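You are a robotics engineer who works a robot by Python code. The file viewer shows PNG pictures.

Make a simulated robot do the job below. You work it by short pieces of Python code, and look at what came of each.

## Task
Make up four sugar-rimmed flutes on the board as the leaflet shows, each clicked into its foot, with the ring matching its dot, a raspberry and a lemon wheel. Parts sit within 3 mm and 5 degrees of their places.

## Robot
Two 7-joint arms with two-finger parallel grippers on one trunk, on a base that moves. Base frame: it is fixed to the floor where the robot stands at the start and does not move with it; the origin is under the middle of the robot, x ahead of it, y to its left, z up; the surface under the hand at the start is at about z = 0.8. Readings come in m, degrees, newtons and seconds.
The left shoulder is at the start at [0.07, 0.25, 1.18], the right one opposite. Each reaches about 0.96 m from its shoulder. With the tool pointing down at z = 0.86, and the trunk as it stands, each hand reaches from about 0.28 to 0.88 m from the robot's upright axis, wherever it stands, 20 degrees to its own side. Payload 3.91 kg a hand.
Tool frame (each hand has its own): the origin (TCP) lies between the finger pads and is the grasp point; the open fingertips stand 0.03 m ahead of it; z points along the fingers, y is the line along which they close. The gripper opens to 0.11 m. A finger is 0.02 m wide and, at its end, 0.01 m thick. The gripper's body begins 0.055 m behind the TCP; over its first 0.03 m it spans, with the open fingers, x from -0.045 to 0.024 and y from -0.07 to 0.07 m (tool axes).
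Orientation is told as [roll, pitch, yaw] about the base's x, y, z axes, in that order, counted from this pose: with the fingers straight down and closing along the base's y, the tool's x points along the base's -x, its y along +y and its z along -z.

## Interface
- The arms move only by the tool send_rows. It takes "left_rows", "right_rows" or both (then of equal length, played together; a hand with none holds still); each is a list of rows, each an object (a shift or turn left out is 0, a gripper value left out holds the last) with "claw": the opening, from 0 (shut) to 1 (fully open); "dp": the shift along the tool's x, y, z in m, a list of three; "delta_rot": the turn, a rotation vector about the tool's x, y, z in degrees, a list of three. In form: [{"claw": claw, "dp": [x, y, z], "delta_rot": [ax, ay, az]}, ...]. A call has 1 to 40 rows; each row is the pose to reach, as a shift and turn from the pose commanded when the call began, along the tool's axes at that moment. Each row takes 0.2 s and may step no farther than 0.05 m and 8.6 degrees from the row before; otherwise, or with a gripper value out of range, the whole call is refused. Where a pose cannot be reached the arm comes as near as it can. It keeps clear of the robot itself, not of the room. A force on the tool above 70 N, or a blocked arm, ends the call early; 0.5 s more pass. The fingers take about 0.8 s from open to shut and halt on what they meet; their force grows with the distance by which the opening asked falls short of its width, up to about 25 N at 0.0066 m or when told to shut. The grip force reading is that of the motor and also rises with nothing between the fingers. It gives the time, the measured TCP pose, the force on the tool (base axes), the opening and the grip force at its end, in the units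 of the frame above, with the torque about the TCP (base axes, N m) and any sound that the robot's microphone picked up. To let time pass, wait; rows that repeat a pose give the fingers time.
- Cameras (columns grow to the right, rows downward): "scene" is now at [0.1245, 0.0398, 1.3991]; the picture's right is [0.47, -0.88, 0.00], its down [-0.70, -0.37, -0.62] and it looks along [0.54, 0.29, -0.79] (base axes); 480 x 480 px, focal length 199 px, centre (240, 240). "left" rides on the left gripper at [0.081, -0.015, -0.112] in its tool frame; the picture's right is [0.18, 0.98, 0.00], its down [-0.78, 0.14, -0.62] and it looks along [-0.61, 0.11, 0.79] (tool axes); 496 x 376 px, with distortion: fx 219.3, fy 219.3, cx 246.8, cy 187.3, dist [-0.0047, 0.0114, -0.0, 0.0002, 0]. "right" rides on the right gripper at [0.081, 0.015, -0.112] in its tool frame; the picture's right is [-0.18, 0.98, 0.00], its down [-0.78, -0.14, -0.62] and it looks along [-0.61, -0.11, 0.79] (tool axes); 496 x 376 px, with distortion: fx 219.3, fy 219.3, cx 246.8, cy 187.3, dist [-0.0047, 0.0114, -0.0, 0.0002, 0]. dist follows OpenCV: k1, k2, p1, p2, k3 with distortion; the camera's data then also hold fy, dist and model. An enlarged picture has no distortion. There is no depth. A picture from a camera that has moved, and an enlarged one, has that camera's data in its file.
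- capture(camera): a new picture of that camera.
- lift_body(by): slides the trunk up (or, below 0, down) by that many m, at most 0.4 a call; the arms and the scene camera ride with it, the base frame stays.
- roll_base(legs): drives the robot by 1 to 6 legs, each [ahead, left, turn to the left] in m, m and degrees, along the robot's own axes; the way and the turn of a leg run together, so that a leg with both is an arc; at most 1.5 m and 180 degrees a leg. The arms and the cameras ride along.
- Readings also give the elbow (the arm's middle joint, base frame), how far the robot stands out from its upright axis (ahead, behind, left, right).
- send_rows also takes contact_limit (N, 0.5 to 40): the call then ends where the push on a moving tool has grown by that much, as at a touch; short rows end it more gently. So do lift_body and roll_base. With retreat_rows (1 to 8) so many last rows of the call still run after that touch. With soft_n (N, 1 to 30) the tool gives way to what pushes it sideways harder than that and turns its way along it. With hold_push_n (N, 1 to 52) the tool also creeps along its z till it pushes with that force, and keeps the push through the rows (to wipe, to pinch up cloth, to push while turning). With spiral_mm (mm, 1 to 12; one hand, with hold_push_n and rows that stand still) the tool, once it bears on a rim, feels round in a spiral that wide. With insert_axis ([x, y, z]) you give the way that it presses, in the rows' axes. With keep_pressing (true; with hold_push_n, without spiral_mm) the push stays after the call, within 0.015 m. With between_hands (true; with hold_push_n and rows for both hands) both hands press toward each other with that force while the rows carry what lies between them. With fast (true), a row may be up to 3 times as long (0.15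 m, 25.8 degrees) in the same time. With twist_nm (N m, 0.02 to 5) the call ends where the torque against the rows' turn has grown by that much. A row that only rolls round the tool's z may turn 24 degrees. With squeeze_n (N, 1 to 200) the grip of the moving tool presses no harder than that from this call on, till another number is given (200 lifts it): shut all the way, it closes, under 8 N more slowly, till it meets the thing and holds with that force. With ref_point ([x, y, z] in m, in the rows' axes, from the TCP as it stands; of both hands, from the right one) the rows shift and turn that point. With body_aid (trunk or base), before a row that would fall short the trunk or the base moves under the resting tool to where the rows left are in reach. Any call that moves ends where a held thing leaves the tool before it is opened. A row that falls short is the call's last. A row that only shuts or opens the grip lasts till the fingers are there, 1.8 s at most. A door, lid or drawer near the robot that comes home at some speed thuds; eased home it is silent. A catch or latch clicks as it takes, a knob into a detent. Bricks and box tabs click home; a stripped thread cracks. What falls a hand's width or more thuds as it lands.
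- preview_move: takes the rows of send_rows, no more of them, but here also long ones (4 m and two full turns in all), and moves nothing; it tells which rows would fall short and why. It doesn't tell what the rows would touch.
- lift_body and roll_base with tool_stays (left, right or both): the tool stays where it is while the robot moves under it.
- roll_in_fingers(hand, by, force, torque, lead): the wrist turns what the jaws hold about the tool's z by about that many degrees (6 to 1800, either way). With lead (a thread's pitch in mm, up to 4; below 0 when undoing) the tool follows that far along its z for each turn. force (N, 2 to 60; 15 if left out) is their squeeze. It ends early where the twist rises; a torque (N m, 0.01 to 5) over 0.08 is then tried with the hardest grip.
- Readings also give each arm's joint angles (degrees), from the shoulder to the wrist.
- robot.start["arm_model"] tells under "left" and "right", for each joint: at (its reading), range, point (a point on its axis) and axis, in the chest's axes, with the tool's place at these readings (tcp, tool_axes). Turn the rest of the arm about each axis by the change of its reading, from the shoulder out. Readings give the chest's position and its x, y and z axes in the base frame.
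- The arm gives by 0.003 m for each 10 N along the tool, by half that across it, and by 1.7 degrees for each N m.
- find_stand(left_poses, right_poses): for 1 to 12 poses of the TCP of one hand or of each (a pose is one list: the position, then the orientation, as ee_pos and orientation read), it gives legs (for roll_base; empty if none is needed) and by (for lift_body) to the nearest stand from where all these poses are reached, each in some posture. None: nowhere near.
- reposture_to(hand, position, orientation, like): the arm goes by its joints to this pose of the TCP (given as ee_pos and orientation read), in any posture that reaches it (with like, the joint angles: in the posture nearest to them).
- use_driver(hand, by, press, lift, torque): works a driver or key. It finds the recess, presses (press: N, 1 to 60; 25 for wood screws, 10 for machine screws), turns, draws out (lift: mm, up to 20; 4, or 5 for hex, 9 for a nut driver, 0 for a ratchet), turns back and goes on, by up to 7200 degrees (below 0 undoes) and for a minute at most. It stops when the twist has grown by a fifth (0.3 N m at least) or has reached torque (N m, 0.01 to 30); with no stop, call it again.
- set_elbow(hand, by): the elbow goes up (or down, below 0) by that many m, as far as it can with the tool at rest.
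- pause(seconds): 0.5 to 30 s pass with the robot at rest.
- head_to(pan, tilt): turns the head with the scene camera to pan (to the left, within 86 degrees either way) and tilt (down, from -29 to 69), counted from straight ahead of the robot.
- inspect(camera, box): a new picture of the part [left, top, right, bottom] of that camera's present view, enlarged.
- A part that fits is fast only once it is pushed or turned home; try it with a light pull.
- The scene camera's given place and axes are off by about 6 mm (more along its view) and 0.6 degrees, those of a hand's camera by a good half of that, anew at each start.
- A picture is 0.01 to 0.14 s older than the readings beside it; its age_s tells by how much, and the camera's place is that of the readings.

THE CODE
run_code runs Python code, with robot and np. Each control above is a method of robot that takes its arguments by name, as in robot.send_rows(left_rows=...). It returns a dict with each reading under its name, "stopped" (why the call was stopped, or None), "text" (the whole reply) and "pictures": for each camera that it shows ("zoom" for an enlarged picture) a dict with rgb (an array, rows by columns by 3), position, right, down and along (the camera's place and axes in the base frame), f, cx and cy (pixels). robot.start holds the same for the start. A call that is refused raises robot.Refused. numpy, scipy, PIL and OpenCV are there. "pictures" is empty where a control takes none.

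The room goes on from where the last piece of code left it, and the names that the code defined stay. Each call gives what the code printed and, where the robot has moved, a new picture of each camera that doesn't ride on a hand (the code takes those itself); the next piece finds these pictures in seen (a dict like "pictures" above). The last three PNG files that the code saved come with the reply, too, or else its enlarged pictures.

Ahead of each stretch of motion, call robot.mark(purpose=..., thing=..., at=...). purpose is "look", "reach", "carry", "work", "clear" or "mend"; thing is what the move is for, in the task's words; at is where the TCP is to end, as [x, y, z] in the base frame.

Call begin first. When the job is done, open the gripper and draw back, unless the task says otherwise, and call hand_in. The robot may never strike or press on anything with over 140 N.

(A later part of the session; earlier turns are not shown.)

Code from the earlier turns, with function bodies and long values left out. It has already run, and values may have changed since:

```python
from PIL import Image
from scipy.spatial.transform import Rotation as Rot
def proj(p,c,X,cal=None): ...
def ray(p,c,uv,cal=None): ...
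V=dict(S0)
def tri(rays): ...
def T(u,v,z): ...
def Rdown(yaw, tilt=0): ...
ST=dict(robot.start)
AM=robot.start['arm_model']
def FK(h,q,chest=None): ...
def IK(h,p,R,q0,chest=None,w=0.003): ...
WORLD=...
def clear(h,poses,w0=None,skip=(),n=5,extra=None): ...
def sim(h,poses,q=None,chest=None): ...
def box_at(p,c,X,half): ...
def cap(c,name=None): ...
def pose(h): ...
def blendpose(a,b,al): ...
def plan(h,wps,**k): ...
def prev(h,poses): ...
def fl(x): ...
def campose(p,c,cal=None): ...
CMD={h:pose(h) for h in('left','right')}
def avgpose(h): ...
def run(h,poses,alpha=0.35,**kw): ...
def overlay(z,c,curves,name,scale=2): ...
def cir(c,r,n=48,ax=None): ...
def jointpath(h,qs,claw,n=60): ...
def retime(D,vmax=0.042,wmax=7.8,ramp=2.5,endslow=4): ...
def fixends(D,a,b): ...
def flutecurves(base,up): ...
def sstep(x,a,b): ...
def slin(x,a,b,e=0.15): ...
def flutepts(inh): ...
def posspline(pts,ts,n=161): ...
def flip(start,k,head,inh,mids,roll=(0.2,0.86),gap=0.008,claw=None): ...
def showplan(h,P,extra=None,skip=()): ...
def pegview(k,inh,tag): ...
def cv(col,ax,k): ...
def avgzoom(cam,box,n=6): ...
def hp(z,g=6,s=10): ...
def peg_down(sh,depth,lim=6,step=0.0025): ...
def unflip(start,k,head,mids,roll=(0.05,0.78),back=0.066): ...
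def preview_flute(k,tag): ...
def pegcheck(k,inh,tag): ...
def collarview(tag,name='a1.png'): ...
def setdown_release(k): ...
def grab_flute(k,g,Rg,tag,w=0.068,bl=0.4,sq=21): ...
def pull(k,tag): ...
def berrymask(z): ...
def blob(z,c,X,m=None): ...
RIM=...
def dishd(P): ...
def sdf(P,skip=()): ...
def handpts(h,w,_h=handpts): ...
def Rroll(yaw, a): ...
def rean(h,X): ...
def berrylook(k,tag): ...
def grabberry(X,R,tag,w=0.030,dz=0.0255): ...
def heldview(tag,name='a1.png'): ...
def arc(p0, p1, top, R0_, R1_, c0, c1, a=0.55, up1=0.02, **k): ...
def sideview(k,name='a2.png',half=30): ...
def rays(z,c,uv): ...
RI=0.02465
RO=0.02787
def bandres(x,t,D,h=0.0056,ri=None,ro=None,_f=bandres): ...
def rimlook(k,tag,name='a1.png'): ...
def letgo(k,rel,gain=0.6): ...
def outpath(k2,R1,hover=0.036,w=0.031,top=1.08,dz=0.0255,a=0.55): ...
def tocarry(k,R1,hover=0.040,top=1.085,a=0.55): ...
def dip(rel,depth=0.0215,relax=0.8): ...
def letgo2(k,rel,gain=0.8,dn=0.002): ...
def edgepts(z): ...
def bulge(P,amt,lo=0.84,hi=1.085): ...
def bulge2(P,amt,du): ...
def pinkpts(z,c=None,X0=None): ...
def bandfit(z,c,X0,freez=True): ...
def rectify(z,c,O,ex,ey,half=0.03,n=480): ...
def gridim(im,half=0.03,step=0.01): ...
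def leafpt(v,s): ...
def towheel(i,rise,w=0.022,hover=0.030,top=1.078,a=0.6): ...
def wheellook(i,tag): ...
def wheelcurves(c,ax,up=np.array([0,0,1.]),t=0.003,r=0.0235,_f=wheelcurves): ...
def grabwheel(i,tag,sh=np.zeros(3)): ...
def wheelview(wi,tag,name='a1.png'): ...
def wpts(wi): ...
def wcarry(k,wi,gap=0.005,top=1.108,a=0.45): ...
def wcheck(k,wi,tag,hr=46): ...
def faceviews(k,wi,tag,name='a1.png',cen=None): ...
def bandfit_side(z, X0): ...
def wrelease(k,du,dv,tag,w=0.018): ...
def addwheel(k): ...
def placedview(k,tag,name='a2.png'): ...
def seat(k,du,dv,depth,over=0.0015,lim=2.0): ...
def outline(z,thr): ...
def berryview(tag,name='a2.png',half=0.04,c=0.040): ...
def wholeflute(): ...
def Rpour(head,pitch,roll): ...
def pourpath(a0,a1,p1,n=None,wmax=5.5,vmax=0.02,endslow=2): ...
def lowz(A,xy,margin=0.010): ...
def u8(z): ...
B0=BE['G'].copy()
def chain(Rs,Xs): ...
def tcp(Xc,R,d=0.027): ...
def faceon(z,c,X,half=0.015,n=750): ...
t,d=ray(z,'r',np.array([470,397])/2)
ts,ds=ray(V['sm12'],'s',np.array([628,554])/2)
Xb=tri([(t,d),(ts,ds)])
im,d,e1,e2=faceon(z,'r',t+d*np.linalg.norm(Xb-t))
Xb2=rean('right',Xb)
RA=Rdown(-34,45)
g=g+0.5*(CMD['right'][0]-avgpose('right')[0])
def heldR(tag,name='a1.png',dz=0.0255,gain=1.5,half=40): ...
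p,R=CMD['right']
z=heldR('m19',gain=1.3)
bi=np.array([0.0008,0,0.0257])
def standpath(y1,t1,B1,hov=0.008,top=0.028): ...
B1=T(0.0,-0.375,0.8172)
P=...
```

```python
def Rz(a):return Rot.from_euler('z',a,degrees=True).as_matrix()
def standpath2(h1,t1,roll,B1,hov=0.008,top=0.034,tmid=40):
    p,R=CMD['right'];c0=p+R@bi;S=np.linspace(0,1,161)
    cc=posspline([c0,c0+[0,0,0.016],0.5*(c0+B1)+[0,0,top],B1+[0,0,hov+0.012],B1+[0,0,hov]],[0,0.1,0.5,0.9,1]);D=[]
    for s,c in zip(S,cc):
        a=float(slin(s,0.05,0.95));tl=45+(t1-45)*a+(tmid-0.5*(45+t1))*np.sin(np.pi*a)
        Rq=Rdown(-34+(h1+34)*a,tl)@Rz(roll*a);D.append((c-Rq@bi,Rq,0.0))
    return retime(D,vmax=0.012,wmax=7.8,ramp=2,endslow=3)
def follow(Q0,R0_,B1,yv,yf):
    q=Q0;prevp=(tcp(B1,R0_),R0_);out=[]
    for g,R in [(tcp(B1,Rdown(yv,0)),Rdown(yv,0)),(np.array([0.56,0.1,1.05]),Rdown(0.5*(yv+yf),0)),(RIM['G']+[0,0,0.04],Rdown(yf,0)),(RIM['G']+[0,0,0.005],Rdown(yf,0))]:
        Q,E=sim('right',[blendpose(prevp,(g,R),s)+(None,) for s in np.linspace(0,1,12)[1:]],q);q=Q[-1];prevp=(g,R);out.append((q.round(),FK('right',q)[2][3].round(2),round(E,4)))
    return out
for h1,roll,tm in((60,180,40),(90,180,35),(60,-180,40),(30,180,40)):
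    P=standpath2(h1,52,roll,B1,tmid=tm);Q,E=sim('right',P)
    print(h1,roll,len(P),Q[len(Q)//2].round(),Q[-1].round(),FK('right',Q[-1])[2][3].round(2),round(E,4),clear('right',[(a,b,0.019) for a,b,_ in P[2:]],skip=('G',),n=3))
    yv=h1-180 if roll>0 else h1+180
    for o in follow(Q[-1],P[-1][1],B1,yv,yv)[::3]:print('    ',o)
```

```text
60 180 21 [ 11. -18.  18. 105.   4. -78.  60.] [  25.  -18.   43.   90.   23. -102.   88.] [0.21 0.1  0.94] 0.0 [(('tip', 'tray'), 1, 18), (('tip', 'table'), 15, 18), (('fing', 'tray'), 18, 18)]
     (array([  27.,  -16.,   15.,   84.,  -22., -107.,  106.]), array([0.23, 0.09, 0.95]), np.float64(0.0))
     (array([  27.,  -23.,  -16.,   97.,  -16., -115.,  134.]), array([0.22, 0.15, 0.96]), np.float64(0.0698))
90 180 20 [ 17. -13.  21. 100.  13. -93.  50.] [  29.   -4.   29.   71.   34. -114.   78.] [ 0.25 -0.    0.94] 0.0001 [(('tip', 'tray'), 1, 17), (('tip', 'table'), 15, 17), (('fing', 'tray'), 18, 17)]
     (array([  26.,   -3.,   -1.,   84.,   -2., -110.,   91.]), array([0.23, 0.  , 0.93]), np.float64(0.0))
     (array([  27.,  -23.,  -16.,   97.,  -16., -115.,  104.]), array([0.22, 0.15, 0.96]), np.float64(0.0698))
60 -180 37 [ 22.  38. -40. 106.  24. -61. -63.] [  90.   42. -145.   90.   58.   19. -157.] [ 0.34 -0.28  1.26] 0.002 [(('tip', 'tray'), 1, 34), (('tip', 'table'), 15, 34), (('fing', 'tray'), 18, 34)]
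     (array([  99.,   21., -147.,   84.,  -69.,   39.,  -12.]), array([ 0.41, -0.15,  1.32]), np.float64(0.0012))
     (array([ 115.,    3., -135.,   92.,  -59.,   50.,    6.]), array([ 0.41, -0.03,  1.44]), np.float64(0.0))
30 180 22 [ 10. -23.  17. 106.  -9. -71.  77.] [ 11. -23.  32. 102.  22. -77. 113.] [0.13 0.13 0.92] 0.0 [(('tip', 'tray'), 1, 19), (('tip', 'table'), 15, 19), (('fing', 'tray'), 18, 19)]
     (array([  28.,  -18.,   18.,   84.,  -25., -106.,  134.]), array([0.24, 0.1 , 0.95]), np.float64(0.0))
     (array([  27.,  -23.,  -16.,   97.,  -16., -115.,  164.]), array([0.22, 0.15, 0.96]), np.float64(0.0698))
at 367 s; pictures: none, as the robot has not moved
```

```python
p,R=CMD['right'];LIFT=p+[0,0,0.05]
qs=sim('right',[(p+[0,0,0.05*s],R,None) for s in np.linspace(0,1,6)])[0][-1];print(qs.round())
rg=np.array(AM['right']['range']);rng=np.random.default_rng(0)
cands=[]
for yw in(-80,-100,-120):
    Rq=Rdown(yw,-52);g=B1+[0,0,0.05]-Rq@bi;seen_=[]
    for k in range(40):
        q0=np.array([rng.uniform(20,90),rng.uniform(20,80),rng.uniform(-90,0),90,rng.uniform(-90,120),rng.uniform(-110,-20),rng.uniform(-90,120)])
        q=q0
        for _ in range(4):q,e=IK('right',g,Rq,q,w=0.002)
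        el=FK('right',q)[2][3]
        if e<5e-4 and el[1]<-0.15 and q[5]<0 and all(np.abs(q-s).max()>12 for s in seen_):seen_.append(q)
    for q in sorted(seen_,key=lambda q:q[0]):
        path=[FK('right',qs+(q-qs)*s)[:2] for s in np.linspace(0,1,21)];C=np.array([a+b@bi for a,b in path])
        fo=follow(q,Rq,B1+[0,0,0.0],yw+30,yw+60)
        print(yw,q.round(),FK('right',q)[2][3].round(2),'dz',(C[:,2].min()-C[0,2]).round(3),'dev',np.abs(C-np.linspace(C[0],C[-1],21)).max(0).round(3),clear('right',[(a,b,0.019) for a,b in path],skip=('G',),n=1),fo[0][0],fo[-1])
```

```text
[ 11.  -8.  -9. 100. -35. -78.  39.]
-80 [  30.   21.   -9.   70.   75. -102.   91.] [ 0.25 -0.15  0.97] dz -0.083 dev [0.013 0.032 0.084] [(('tip', 'table'), -15, 7)] [  36.   25.  -39.   84.   39. -100.   82.] (array([  59.,   11.,  -60.,   92.,   58., -111.,   86.]), array([ 0.38, -0.08,  1.08]), np.float64(0.0))
-80 [ 33.  29. -24.  70.  89. -93.  92.] [ 0.25 -0.2   0.99] dz -0.079 dev [0.022 0.054 0.079] [(('tip', 'table'), -15, 11)] [ 42.  30. -51.  84.  49. -94.  88.] (array([  59.,   11.,  -60.,   92.,   58., -111.,   86.]), array([ 0.38, -0.08,  1.08]), np.float64(0.0))
-80 [ 40.  38. -44.  70. 104. -82.  91.] [ 0.26 -0.25  1.04] dz -0.069 dev [0.033 0.09  0.07 ] [(('tip', 'table'), -15, 12)] [ 52.  35. -68.  84.  60. -85.  94.] (array([  67.,   15.,  -70.,   92.,   67., -103.,   90.]), array([ 0.4 , -0.1 ,  1.13]), np.float64(0.0))
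-80 [ 55.  44. -73.  70. 124. -69.  85.] [ 0.28 -0.28  1.11] dz -0.055 dev [0.046 0.159 0.055] [(('tip', 'tray'), -11, 15)] [ 70.  37. -96.  84.  75. -71. 100.] (array([ 83.,  17., -92.,  92.,  83., -86.,  94.]), array([ 0.42, -0.12,  1.23]), np.float64(0.0))
-80 [ 66.  45. -94.  70. 140. -62.  78.] [ 0.31 -0.29  1.16] dz -0.049 dev [0.05  0.216 0.05 ] [(('tip', 'board'), -13, 12)] [  85.   33. -120.   84.   89.  -57.  102.] (array([  98.,   14., -111.,   92.,   97.,  -71.,   94.]), array([ 0.43, -0.1 ,  1.33]), np.float64(0.0))
-100 [ 23.  32. -19.  83.  84. -78. 109.] [ 0.19 -0.22  0.97] dz -0.065 dev [0.021 0.037 0.065] [(('tip', 'table'), -12, 11)] [ 41.  29. -49.  84.  48. -95. 107.] (array([  59.,   11.,  -60.,   92.,   58., -111.,  106.]), array([ 0.38, -0.08,  1.08]), np.float64(0.0))
-100 [ 31.  43. -40.  83. 100. -63. 109.] [ 0.21 -0.28  1.03] dz -0.048 dev [0.037 0.076 0.048] [(('tip', 'tray'), -10, 12)] [ 51.  35. -67.  84.  59. -86. 113.] (array([  66.,   15.,  -70.,   92.,   67., -104.,  110.]), array([ 0.4 , -0.1 ,  1.13]), np.float64(0.0))
-100 [ 45.  50. -64.  83. 116. -52. 104.] [ 0.23 -0.31  1.09] dz -0.029 dev [0.051 0.134 0.029] [(('tip', 'tray'), 7, 14)] [ 65.  37. -88.  84.  71. -75. 119.] (array([ 79.,  17., -86.,  92.,  79., -91., 114.]), array([ 0.42, -0.12,  1.2 ]), np.float64(0.0))
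-100 [ 62.  53. -90.  83. 134. -42.  95.] [ 0.26 -0.32  1.16] dz -0.017 dev [0.058 0.21  0.03 ] [(('body', 'FG'), 1, 5)] [  84.   33. -119.   84.   88.  -57.  122.] (array([  97.,   15., -110.,   92.,   97.,  -72.,  114.]), array([ 0.43, -0.1 ,  1.32]), np.float64(0.0))
-100 [  94.   41. -144.   83. -164.  -35.   54.] [ 0.35 -0.27  1.28] dz 0.0 dev [0.087 0.326 0.352] [(('body', 'LY'), -3, 12)] [  87.   32. -124.   84.  -89.   54.  -58.] (array([ 100.,   14., -114.,   92.,  -81.,   69.,  -66.]), array([ 0.43, -0.09,  1.34]), np.float64(0.0))
-120 [ 12.  20.  -3.  94.  64. -75. 124.] [ 0.14 -0.15  0.92] dz -0.056 dev [0.01  0.011 0.056] [(('tip', 'tray'), -11, 11)] [  34.   22.  -35.   84.   36. -101.  119.] (array([  59.,   11.,  -60.,   92.,   58., -111.,  126.]), array([ 0.38, -0.08,  1.08]), np.float64(0.0))
-120 [ 16.  36. -20.  94.  76. -59. 130.] [ 0.15 -0.24  0.97] dz -0.042 dev [0.026 0.028 0.043] [(('tip', 'tray'), -5, 11)] [ 41.  30. -50.  84.  48. -94. 127.] (array([  59.,   11.,  -60.,   92.,   58., -111.,  126.]), array([ 0.38, -0.08,  1.08]), np.float64(0.0))
-120 [ 24.  47. -38.  94.  86. -46. 133.] [ 0.17 -0.3   1.03] dz -0.021 dev [0.043 0.061 0.022] [(('tip', 'tray'), 14, 13)] [ 49.  34. -64.  84.  58. -87. 133.] (array([  65.,   14.,  -68.,   92.,   65., -105.,  129.]), array([ 0.4 , -0.1 ,  1.12]), np.float64(0.0))
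-120 [ 43.  56. -68.  94. 101. -30. 132.] [ 0.21 -0.34  1.11] dz -0.001 dev [0.064 0.141 0.031] [(('cam', 'FG'), 22, 7)] [ 65.  37. -89.  84.  71. -74. 139.] (array([ 79.,  17., -87.,  92.,  80., -90., 134.]), array([ 0.42, -0.12,  1.21]), np.float64(0.0))
-120 [  81.   54. -121.   94.  164.  -12.   87.] [ 0.28 -0.33  1.23] dz 0.0 dev [0.074 0.325 0.1  ] [(('body', 'LY'), -4, 8)] [  99.   21. -147.   84.  111.  -39.  138.] (array([ 113.,    6., -132.,   92.,  117.,  -53.,  128.]), array([ 0.41, -0.04,  1.42]), np.float64(0.0))
-120 [  96.   44. -147.   94. -125.  -17.   27.] [ 0.33 -0.29  1.29] dz 0.0 dev [0.091 0.339 0.337] [(('body', 'LY'), -4, 12)] [  88.   31. -126.   84.  -88.   53.  -38.] (array([ 101.,   13., -115.,   92.,  -79.,   67.,  -46.]), array([ 0.43, -0.09,  1.34]), np.float64(0.0))
at 367 s; pictures: none, as the robot has not moved
```

```python
def standpath3(h1,t1,B1,r0,h_end,tmid,hov=0.008,top=0.05,sg=1):
    p,R=CMD['right'];c0=p+R@bi;S=np.linspace(0,1,161)
    cc=posspline([c0,c0+[0,0,0.02],0.5*(c0+B1)+[0,0,top*0.8],0.3*c0+0.7*B1+[0,0,top],B1+[0,0,hov+0.018],B1+[0,0,hov]],[0,0.1,0.35,0.65,0.9,1]);D=[]
    for s,c in zip(S,cc):
        a=float(slin(s,0.03,h_end));b=float(slin(s,r0,0.96));tl=45+(t1-45)*s+(tmid-0.5*(45+t1))*np.sin(np.pi*s)
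        Rq=Rdown(-34+(h1+34)*a,tl)@Rz(180*b*sg);D.append((c-Rq@bi,Rq,0.0))
    return retime(D,vmax=0.014,wmax=7.8,ramp=2,endslow=3)
for h1,r0,he,tm,sg in((60,0.4,0.5,55,1),(75,0.3,0.55,60,1),(60,0.25,0.45,62,1),(0,0.05,0.9,45,-1),(-20,0.05,0.9,45,-1),(-34,0.05,0.9,40,-1)):
    P=standpath3(h1,52,B1,r0,he,tm,sg=sg);Q,E=sim('right',P)
    print(h1,r0,len(P),Q[len(Q)//2].round(),Q[-1].round(),FK('right',Q[-1])[2][3].round(2),round(E,4),clear('right',[(a,b,0.019) for a,b,_ in P[2:-3]],skip=('G',),n=2))
    yv=h1-180 if sg>0 else h1+180
    for o in follow(Q[-1],P[-1][1],B1,yv,yv)[::3]:print('    ',o)
```

```text
60 0.4 37 [ 17.  36. -21.  92.  80. -57.   1.] [ 12.  27. -12.  90.  71. -64. 123.] [ 0.13 -0.19  0.93] 0.0001 [(('tip', 'tray'), 16, 0), (('body', 'tray'), 24, 27)]
     (array([  35.,   24.,  -37.,   84.,   38., -100.,  151.]), array([ 0.26, -0.17,  0.98]), np.float64(0.0))
     (array([  49.,    7.,  -47.,   92.,   44., -115.,  172.]), array([ 0.35, -0.05,  1.03]), np.float64(0.0355))
75 0.3 35 [ 24.  38. -28.  81. 101. -63.  -9.] [ 28.  42. -40.  81.  98. -57. 108.] [ 0.19 -0.27  1.02] 0.0001 [(('tip', 'tray'), 15, 0), (('body', 'tray'), 23, 26)]
     (array([ 49.,  34., -64.,  84.,  57., -87., 148.]), array([ 0.3 , -0.23,  1.06]), np.float64(0.0))
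     (array([  59.,   11.,  -60.,   92.,   58., -111.,  171.]), array([ 0.38, -0.08,  1.08]), np.float64(0.0))
60 0.25 34 [ 17.  40. -26.  90.  94. -47.   9.] [ 20.  42. -34.  90.  84. -47. 127.] [ 0.16 -0.27  1.  ] 0.0001 [(('tip', 'tray'), 15, 0), (('body', 'tray'), 18, 23)]
     (array([ 45.,  32., -56.,  84.,  52., -91., 160.]), array([ 0.29, -0.21,  1.04]), np.float64(0.0))
     (array([  49.,    7.,  -47.,   92.,   44., -115.,  172.]), array([ 0.35, -0.05,  1.03]), np.float64(0.0355))
0 0.05 31 [ 18.  26. -37. 107.  -4. -78. -38.] [  33.   45.  -68.  106.   -4.  -58. -103.] [ 0.2  -0.28  1.03] 0.0 [(('tip', 'tray'), 17, 0), (('tip', 'table'), 30, 0)]
     (array([  51.,   35.,  -67.,   84.,   59.,  -85., -136.]), array([ 0.31, -0.23,  1.07]), np.float64(0.0))
     (array([  64.,   14.,  -67.,   92.,   65., -105., -111.]), array([ 0.4 , -0.1 ,  1.12]), np.float64(0.0))
-20 0.05 29 [ 18.  20. -35. 105. -12. -86. -33.] [ 32.  36. -66. 103.  -9. -78. -94.] [ 0.22 -0.24  1.  ] 0.0 [(('tip', 'tray'), 17, 0), (('tip', 'table'), 31, 0)]
     (array([  43.,   31.,  -53.,   84.,   51.,  -92., -121.]), array([ 0.29, -0.21,  1.03]), np.float64(0.0))
     (array([  58.,   11.,  -59.,   92.,   57., -112.,  -95.]), array([ 0.38, -0.08,  1.08]), np.float64(0.0))
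-34 0.05 28 [ 21.  16. -33. 102. -12. -93. -35.] [ 32.  30. -64.  99. -11. -90. -88.] [ 0.23 -0.2   0.98] 0.0 [(('tip', 'tray'), 17, 0), (('tip', 'table'), 31, 0)]
     (array([  38.,   27.,  -44.,   84.,   44.,  -97., -112.]), array([ 0.27, -0.19,  1.  ]), np.float64(0.0))
     (array([  58.,   11.,  -59.,   92.,   57., -112.,  -81.]), array([ 0.38, -0.08,  1.08]), np.float64(0.0))
at 367 s; pictures: none, as the robot has not moved
```

```python
P=standpath3(-10,54,B1,0.06,0.9,45,sg=-1,top=0.042,hov=0.007)
Q=showplan('right',P,skip=('G',))
print(clear('right',[(a,b,0.019) for a,b,_ in P[2:-3]],skip=('G',),n=5))
robot.mark(purpose='mend',thing='stand the raspberry on its base',at=fl(P[-1][0]))
r=run('right',P,alpha=0.25)
z=heldR('m20',gain=1.2)
pa,Ra=avgpose('right');c=pa+Ra@bi;print(c)
ps=cap('s');z=avgzoom('scene',box_at(ps,'s',c,14),4);V['sm20']=z
Image.fromarray(u8(z)).resize((960,960),Image.LANCZOS).save('a2.png')
```

```text
30 rows [(('tip', 'tray'), -1, 0), (('tip', 'table'), 13, 0), (('fing', 'tray'), 16, 29), (('body', 'tray'), 22, 29), (('fing', 'table'), 29, 29), (('cam', 'tray'), 32, 0)]
[[ 10.  -7.  -9.  95. -36. -72.  43.]
 [ 11.   1. -17. 100. -26. -79.  17.]
 [ 14.  13. -27. 103. -16. -81. -11.]
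 [ 18.  24. -37. 106.  -8. -81. -38.]
 [ 25.  34. -49. 107.  -3. -77. -64.]
 [ 31.  40. -62. 108.  -3. -72. -90.]] [ 32.  41. -68. 105. -10. -68. -96.] elbow [ 0.21 -0.26  1.01] 0.0 (np.float64(0.077), 'FG', 1) right hand would fall short: row 26, 27, 28, 29, 30 (row 26: the arm would meet the robot's body; short by 0.001 m and 28.0 degrees; another posture of the arm reaches the last pose; with body_aid the robot looks for a place from which the rows are in reach)
[(('tip', 'tray'), 16, 0), (('tip', 'table'), 30, 0), (('fing', 'tray'), 35, 0), (('body', 'tray'), 38, 20), (('fing', 'table'), 49, 0)]
err mm [ 0.1 -0.5 -1.2] deg [ 0.24 -0.04  0.08]
right t 373.4 cmd [0.5637 0.0145 0.8384] [ -0.1  54.  169.9] F [0.0, 0.9, -0.6] open 0.0185 grip 2.3 q [ 31.  41. -67. 106. -10. -68. -97.] elb [0.2052, -0.2644, 1.0143]
[0.5847 0.0105 0.823 ]
at 373 s; pictures: scene, a1.png, a2.png
```

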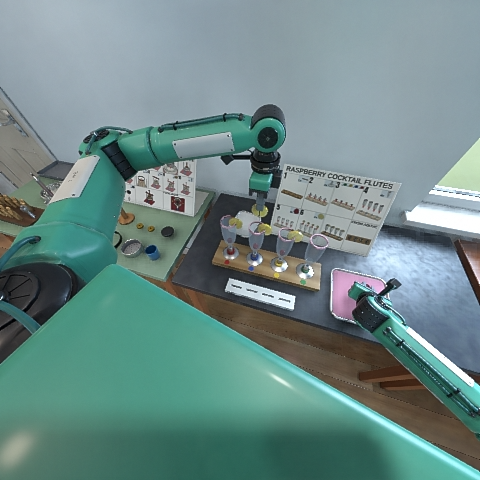

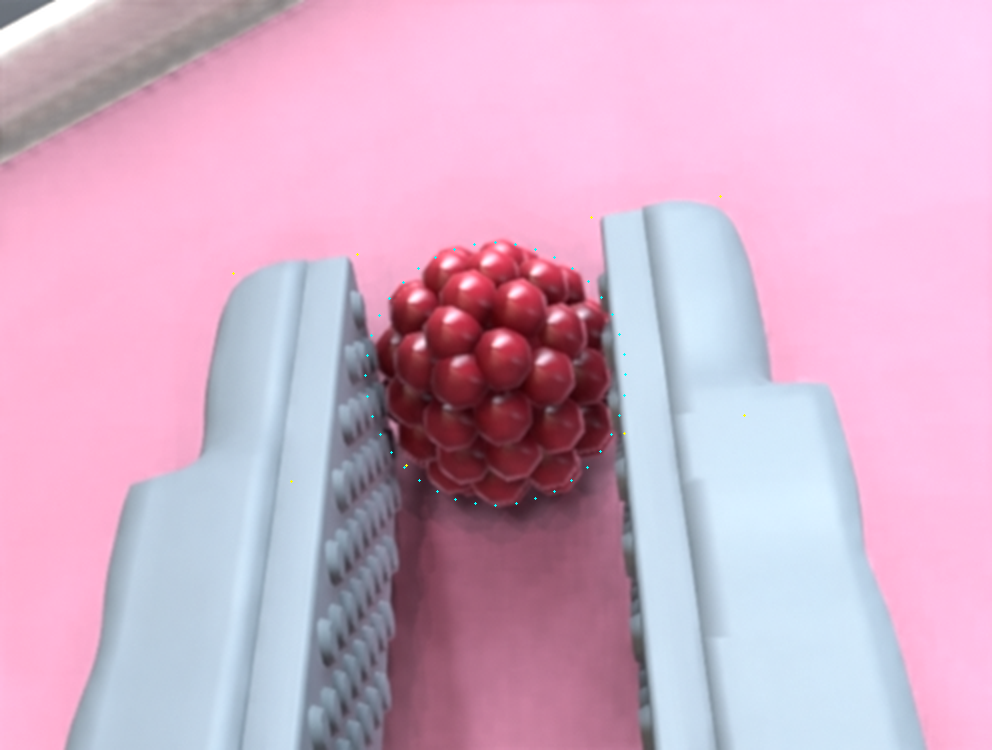

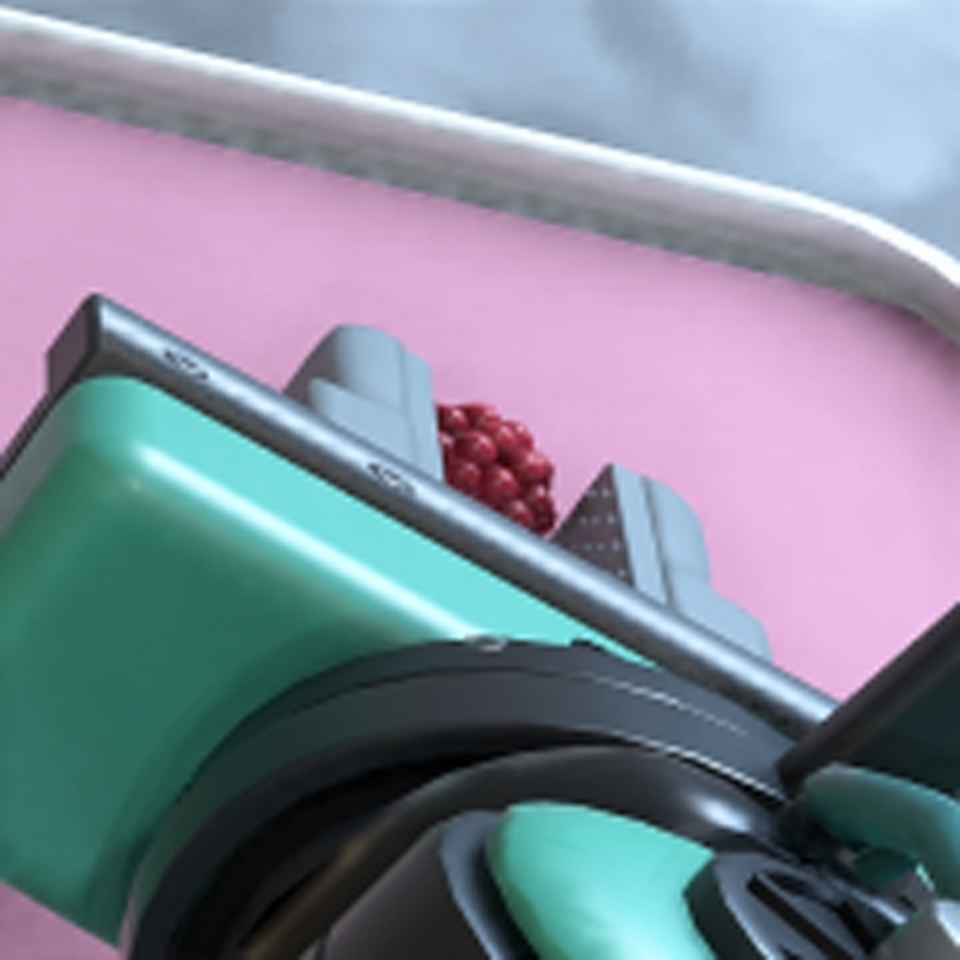

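```python
p,R=CMD['right']
robot.mark(purpose='mend',thing='stand the raspberry on its base',at=fl(p-[0,0,0.007]))
r=run('right',[(p-[0,0,d],R,None) for d in(0.0025,0.0045,0.006,0.0072,0.0082)],contact_limit=1.3,alpha=0.2)
pa,Ra=avgpose('right');print(pa+Ra@bi)
z=heldR('m21',gain=1.0)
```

```text
err mm [ 0.  -0.3  0.1] deg [ 0.19  0.   -0.09]
right t 374.4 cmd [0.5637 0.0144 0.8369] [ -0.2  54.  169.9] F [0.5, -1.0, -0.2] open 0.0185 grip 2.4 q [ 31.  41. -67. 106. -10. -68. -96.] elb [0.2071, -0.2601, 1.0141]
STOPPED stopped in row 3 (right hand): the force on the tool changed by as much as was asked; the commanded pose now lies on the row's line, as far along as the tool got
[0.5846 0.0106 0.8224]
at 374 s; pictures: scene, a1.png
```

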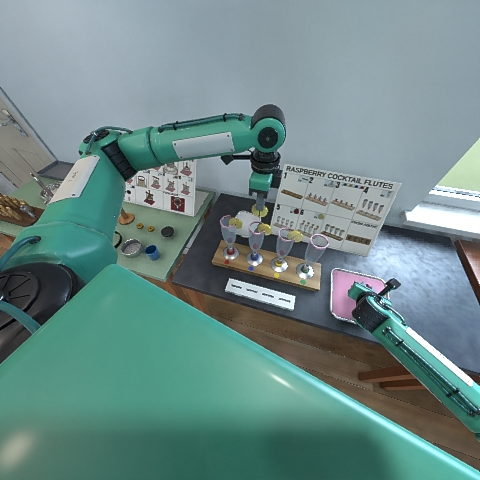

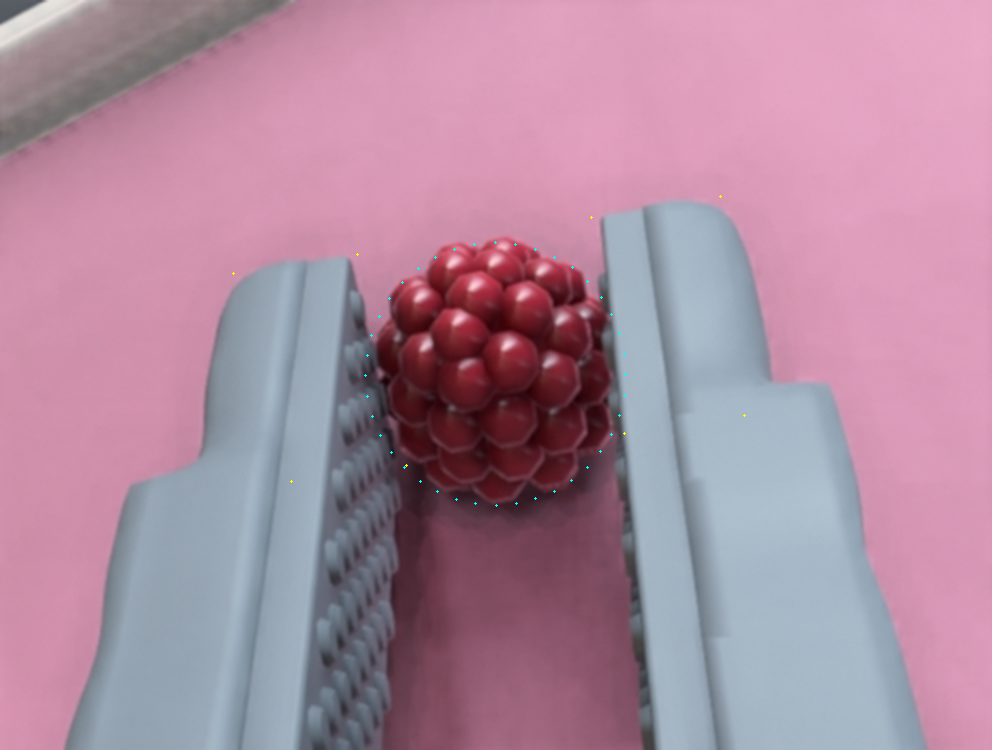

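```python
p,R=CMD['right']
r=run('right',[(p,R,0.023),(p,R,0.029)],alpha=0.1)
z=heldR('m22',gain=1.0)
pa,Ra=avgpose('right');c=pa+Ra@bi
ps=cap('s');zs=avgzoom('scene',box_at(ps,'s',c,14),4);V['sm22']=zs
overlay(zs,'s',[(cir(c,0.0103,40,c-campose(zs,'s')[0]),'cyan')],'a2.png')
```

```text
err mm [-0.5 -0.4  0.5] deg [ 0.16  0.05 -0.07]
right t 375.2 cmd [0.5636 0.0144 0.8369] [ -0.2  54.  169.8] F [-0.2, 0.3, 0.1] open 0.0295 grip 0.1 q [ 31.  41. -67. 106. -10. -68. -97.] elb [0.2071, -0.2601, 1.0141]
   left_mean force : [0.2, -0.19, 0.04]
   right_mean force : [-0.09, 0.07, 0.17]
at 375 s; pictures: scene, a1.png, a2.png
```

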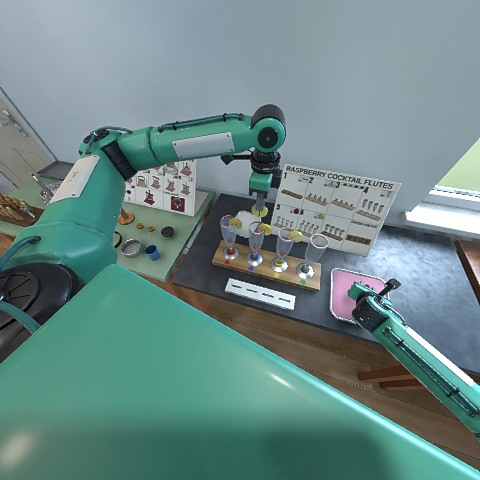

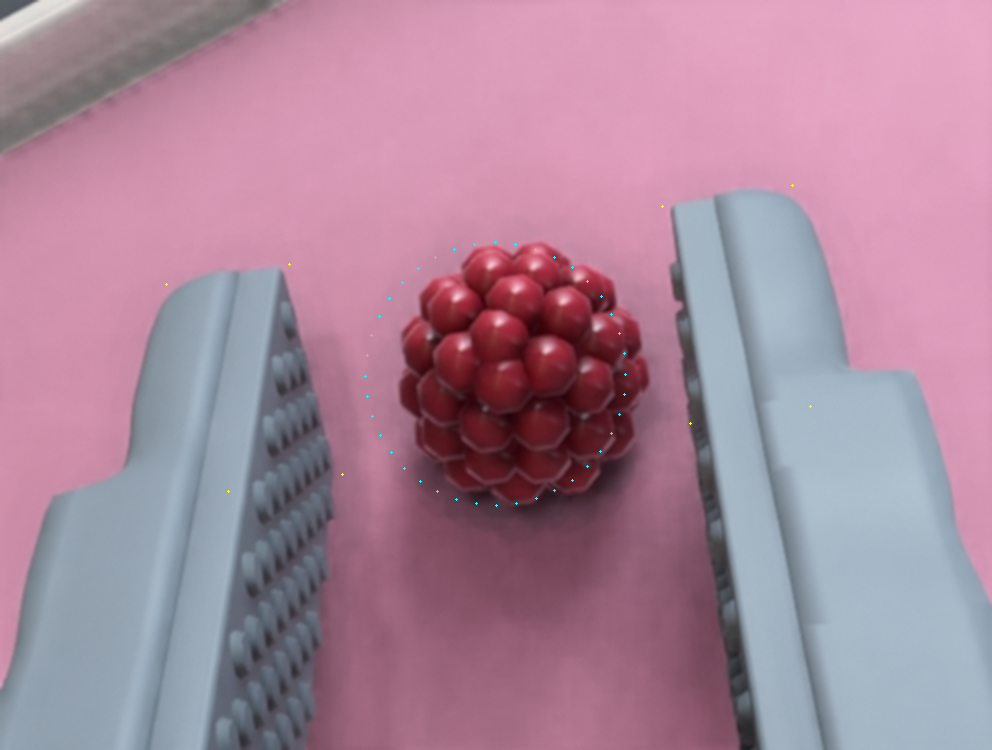

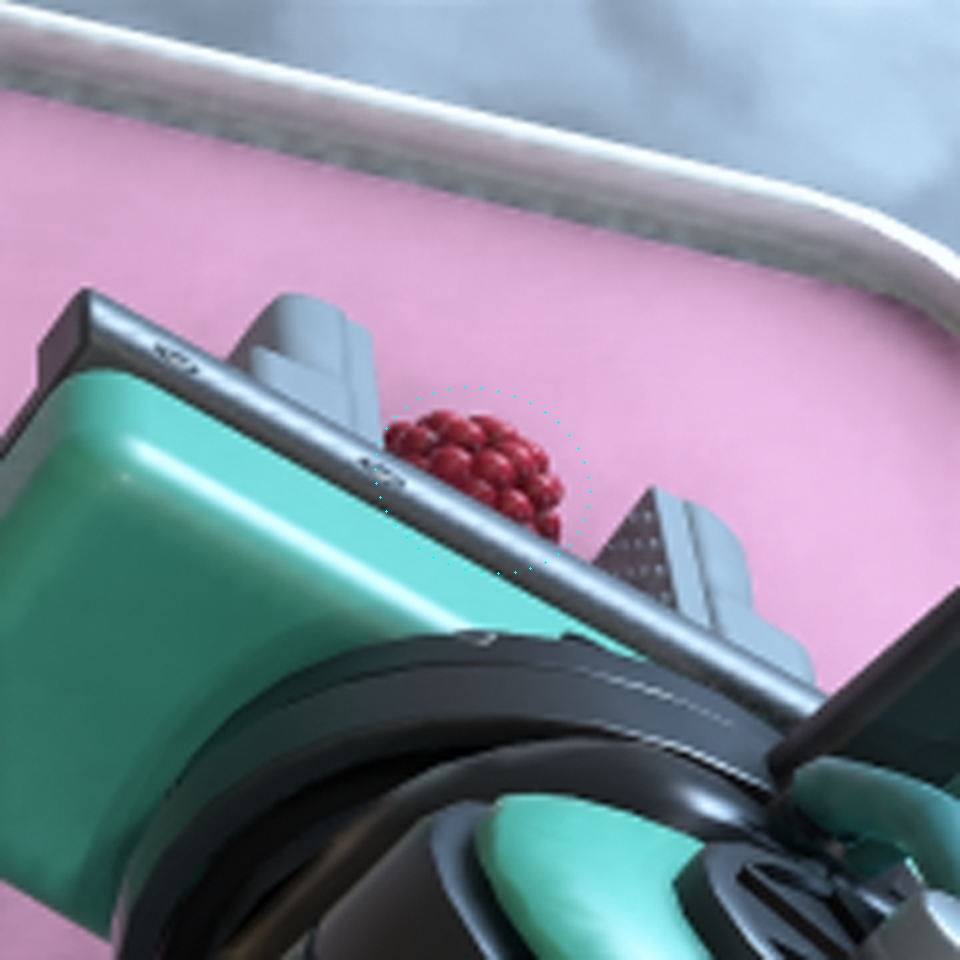

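```python
z=V['rm22'];t,d=ray(z,'r',np.array([524,373])/2);ts,ds=ray(V['sm22'],'s',np.array([460,503])/2)
Xb=tri([(t,d),(ts,ds)]);print(Xb,'miss',np.linalg.norm(np.cross(Xb-t,d)),'range',np.linalg.norm(Xb-t),'width',249/2*np.linalg.norm(Xb-t)/z['f'])
print('pole if upright',proj(z,'r',Xb+[0,0,0.009])*2,'base',proj(z,'r',Xb-[0,0,0.009])*2)
pc,Rc=pose('right');print('in tool',Rc.T@(Xb-pc),pc,avgpose('right')[0])
im,_,_,_=faceon(z,'r',t+d*np.linalg.norm(Xb-t))
Image.fromarray(gridim(np.clip(im*1.2,0,255),half=0.015,step=0.005).astype('uint8')).save('a1.png')
```

```text
[0.5881 0.0081 0.8118] miss 0.00018924515230370103 range 0.17539678096264297 width 0.02125866358046052
pole if upright [[512.4263 331.2955]] base [[537.8192 413.441 ]]
in tool [-0.0061  0.0016  0.0352] [0.5639 0.014  0.8374] [0.5632 0.014  0.8373]
at 375 s; pictures: a1.png
```

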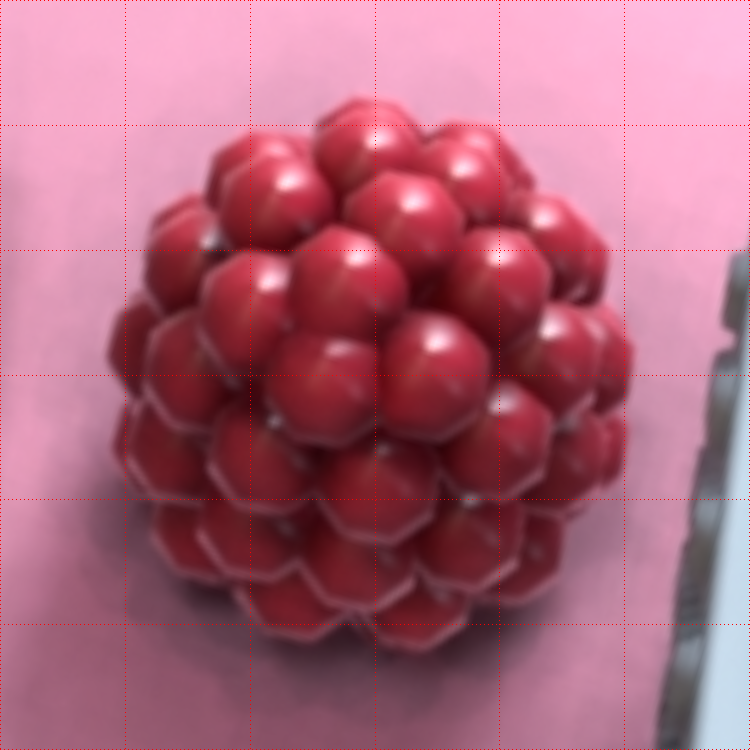

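```python
Xs=t+d*(0.8147-t[2])/d[2];Xs=rean('right',Xs);RV=Rdown(170,0);print(Xs)
p,R=CMD['right'];rel0=R.T@(Xs-p);rel1=np.array([0,0,0.033])
S=np.linspace(0,1,81);D=[]
for s in S:
    Rq=blendpose((p,R),(p,RV),s)[1];rl=rel0+(rel1-rel0)*float(sstep(s,0,0.7));D.append((Xs-Rq@rl,Rq,0.029+0.003*s))
P=retime(D,vmax=0.02,wmax=7.5,ramp=2,endslow=2.5)
Q=showplan('right',P,skip=('G',));txt=prev('right',P)
if 'every row' in txt:
    robot.mark(purpose='mend',thing='grip the standing raspberry from above',at=fl(P[-1][0]))
    r=run('right',P,alpha=0.25)
    z=heldR('m23',gain=1.0,dz=0.033)
    pa,Ra=avgpose('right');ps=cap('s');zs=avgzoom('scene',box_at(ps,'s',Xs,12),4);V['sm23']=zs
    w=ST['right_opening'];tips=np.array([[x,s*(w/2+t_),0.03] for x in(-.01,.01) for s in(-1,1) for t_ in(0,.01)])
    overlay(zs,'s',[(cir(Xs,0.0103,40,Xs-campose(zs,'s')[0]),'cyan'),(pa+tips@Ra.T,'yellow')],'a2.png')
```

```text
[0.5863 0.0083 0.8146]
9 rows [(('tip', 'tray'), -2, 0), (('tip', 'table'), 12, 0), (('fing', 'tray'), 15, 0), (('body', 'tray'), 24, 0), (('fing', 'table'), 29, 0), (('body', 'table'), 38, 0)]
[[  32.   40.  -67.  105.   -6.  -68.  -99.]
 [  43.   37.  -62.   95.   41.  -81. -121.]] [  47.   33.  -60.   84.   55.  -89. -129.] elbow [ 0.3  -0.22  1.05] 0.0 (np.float64(0.1), 'tray', 0) every row is in reach
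err mm [0.5 0.  1. ] deg [-0.27 -0.07  0.08]
right t 377.5 cmd [0.5864 0.0083 0.8478] [  0.1   0.  170. ] F [0.5, 0.0, 0.0] open 0.0325 grip 0.1 q [  48.   34.  -61.   85.   56.  -89. -128.] elb [0.2962, -0.226, 1.0568]
at 377 s; pictures: scene, a1.png, a2.png
```

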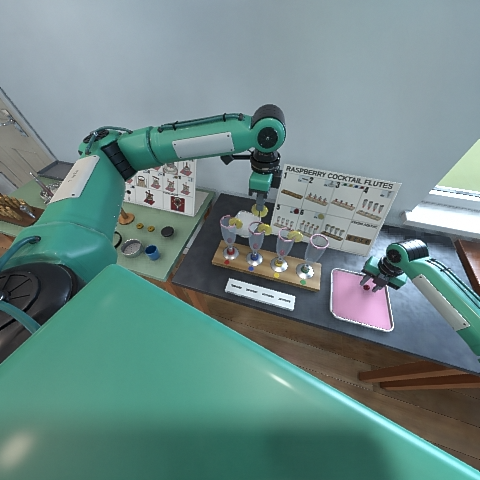

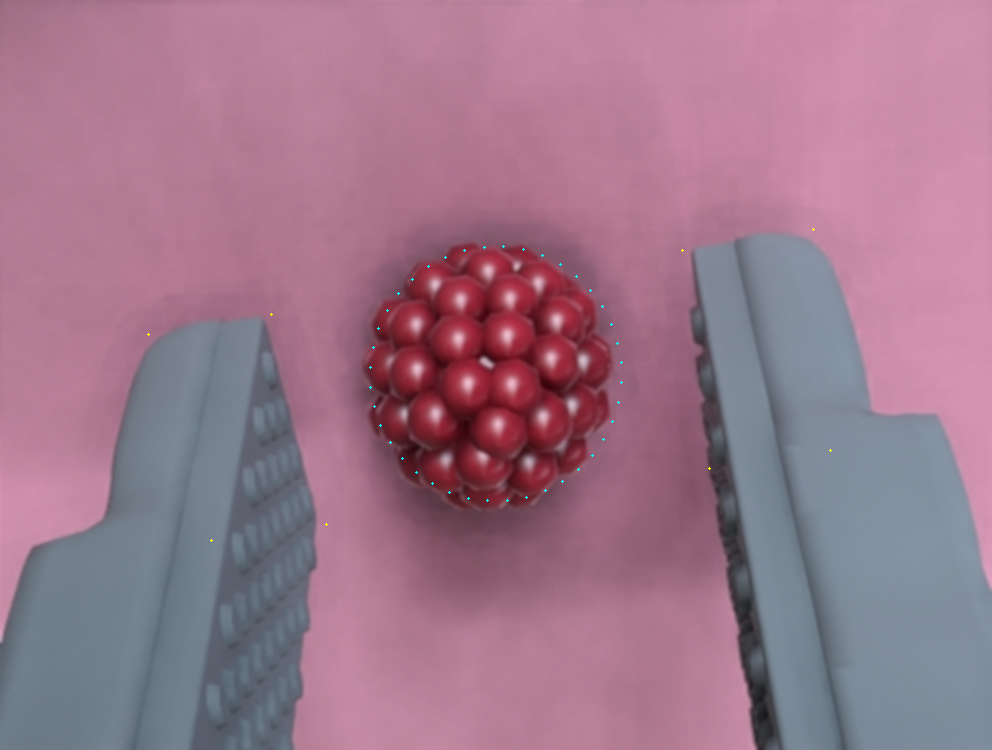

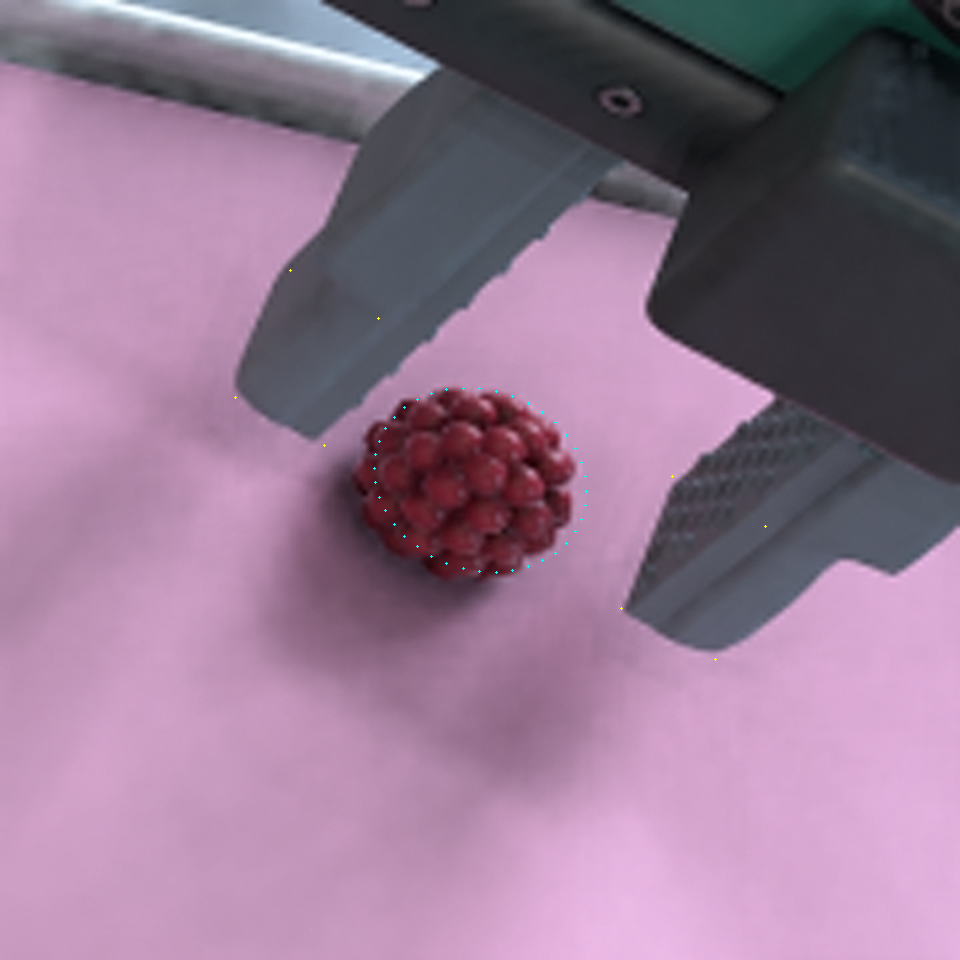

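```python
t,d=ray(V['rm23'],'r',np.array([488,376])/2);ts,ds=ray(V['sm23'],'s',np.array([467,484])/2);t2,d2=ray(V['rm22'],'r',np.array([524,373])/2)
pc,Rc=pose('right')
for rs in([(t,d),(ts,ds)],[(t,d),(t2,d2)],[(t,d),(ts,ds),(t2,d2)]):
    X=tri(rs);print(X,Rc.T@(X-pc))
X=tri([(t,d),(ts,ds),(t2,d2)]);X=t+d*((X-t)@d);rel=Rc.T@(X-pc);print(rel)
p,R=CMD['right'];g=p+R@(rel-[0,0,0.0262])-0.5*(p-avgpose('right')[0])*0;print(g-p)
P=[(p+(g-p)*s,RV,0.0325-0.005*s) for s in(0.3,0.7,0.93,1)]
r=run('right',P,alpha=0.2)
z=heldR('m24',gain=1.0,dz=0.0262)
ps=cap('s');zs=avgzoom('scene',box_at(ps,'s',Xs,12),4);V['sm24']=zs;pa,Ra=avgpose('right')
w=ST['right_opening'];tips=np.array([[x,s*(w/2+t_),0.03] for x in(-.01,.01) for s in(-1,1) for t_ in(0,.01)]);c=pa+Ra@[0,0,0.0262]
overlay(zs,'s',[(cir(c,0.0103,40,c-campose(zs,'s')[0]),'cyan'),(pa+tips@Ra.T,'yellow')],'a2.png')
```

```text
[0.5856 0.0094 0.814 ] [-0.0013 -0.0007  0.0354]
[0.5866 0.0087 0.8159] [-0.0002 -0.0002  0.0334]
[0.5862 0.009  0.8145] [-0.0007 -0.0004  0.0349]
[-0.0009 -0.0008  0.0347]
[-0.0008  0.0009 -0.0085]
err mm [0.  0.4 1.3] deg [-0.14  0.06  0.08]
right t 378.5 cmd [0.5857 0.0093 0.8396] [  0.  -0. 170.] F [0.0, -0.4, -0.1] open 0.0284 grip 0.0 q [  48.   34.  -61.   84.   56.  -88. -128.] elb [0.2926, -0.226, 1.0543]
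at 379 s; pictures: scene, a1.png, a2.png
```

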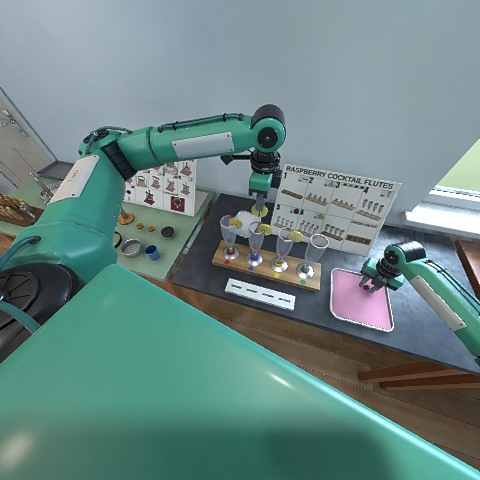

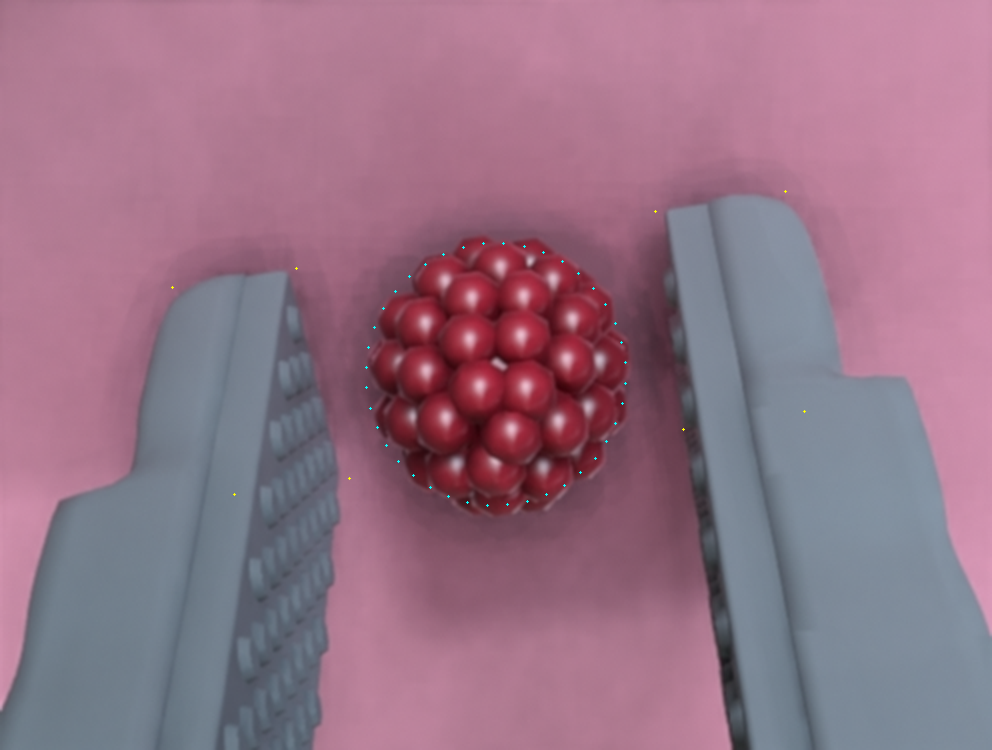

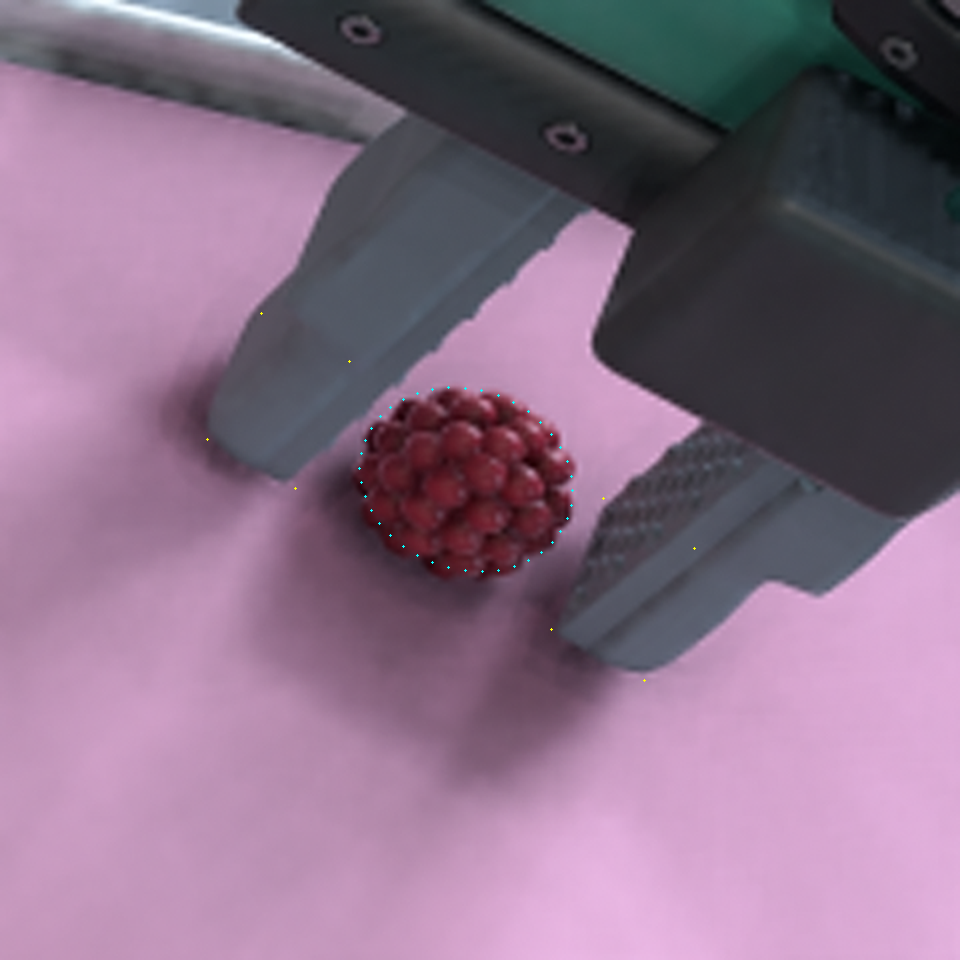

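```python
p,R=CMD['right']
r=run('right',[(p,R,0.0)],squeeze_n=1.5,alpha=0.1)
z=heldR('m25',gain=1.0,dz=0.0262)
ps=cap('s');RIMold=RIM['G'].copy();out={}
for k in 'GY':
    zs=avgzoom('scene',box_at(ps,'s',RIM[k],15),4);V['sm25'+k]=zs
    try:out[k]=bandfit(zs,'s',RIM[k],False);print(k,out[k],((out[k][0]-RIM[k])*1000).round(1))
    except Exception as e:print(k,e)
overlay(V['sm25G'],'s',[(cir(out['G'][0],RI,72),'cyan'),(cir(out['G'][0],RO,72),'lime')],'a2.png')
print(WORLD['FG'],WORLD['LY'],WORLD['lh'])
```

```text
err mm [-0.6 -0.8  0.5] deg [-0.01 -0.11  0.09]
right t 379.9 cmd [0.5856 0.0092 0.8396] [  0.   0. 170.] F [0.5, -0.3, 0.3] open 0.0187 grip 2.3 q [  47.   34.  -61.   85.   56.  -88. -128.] elb [0.2944, -0.2255, 1.0584]
   left_mean force : [0.14, 0.08, 0.04]
   right_mean force : [0.07, 0.01, 0.02]
G (array([0.5418, 0.2317, 1.0115]), 0.85, 0.15) [ 0.9 -0.6  0. ]
Y (array([0.5234, 0.3297, 1.0115]), 0.79, 0.16) [-0.  0.  0.]
('up', array([0.5409, 0.2323])) ('box', ((np.float64(-0.004339686283261628), np.float64(-0.10016384677081086), 0.9835), (np.float64(0.003660313716738372), np.float64(-0.05316384677081087), 1.0305))) ('box', (array([-0.0724, -0.012 ,  1.0665]), array([0.0678, 0.1585, 1.3514])))
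at 380 s; pictures: scene, a1.png, a2.png
```

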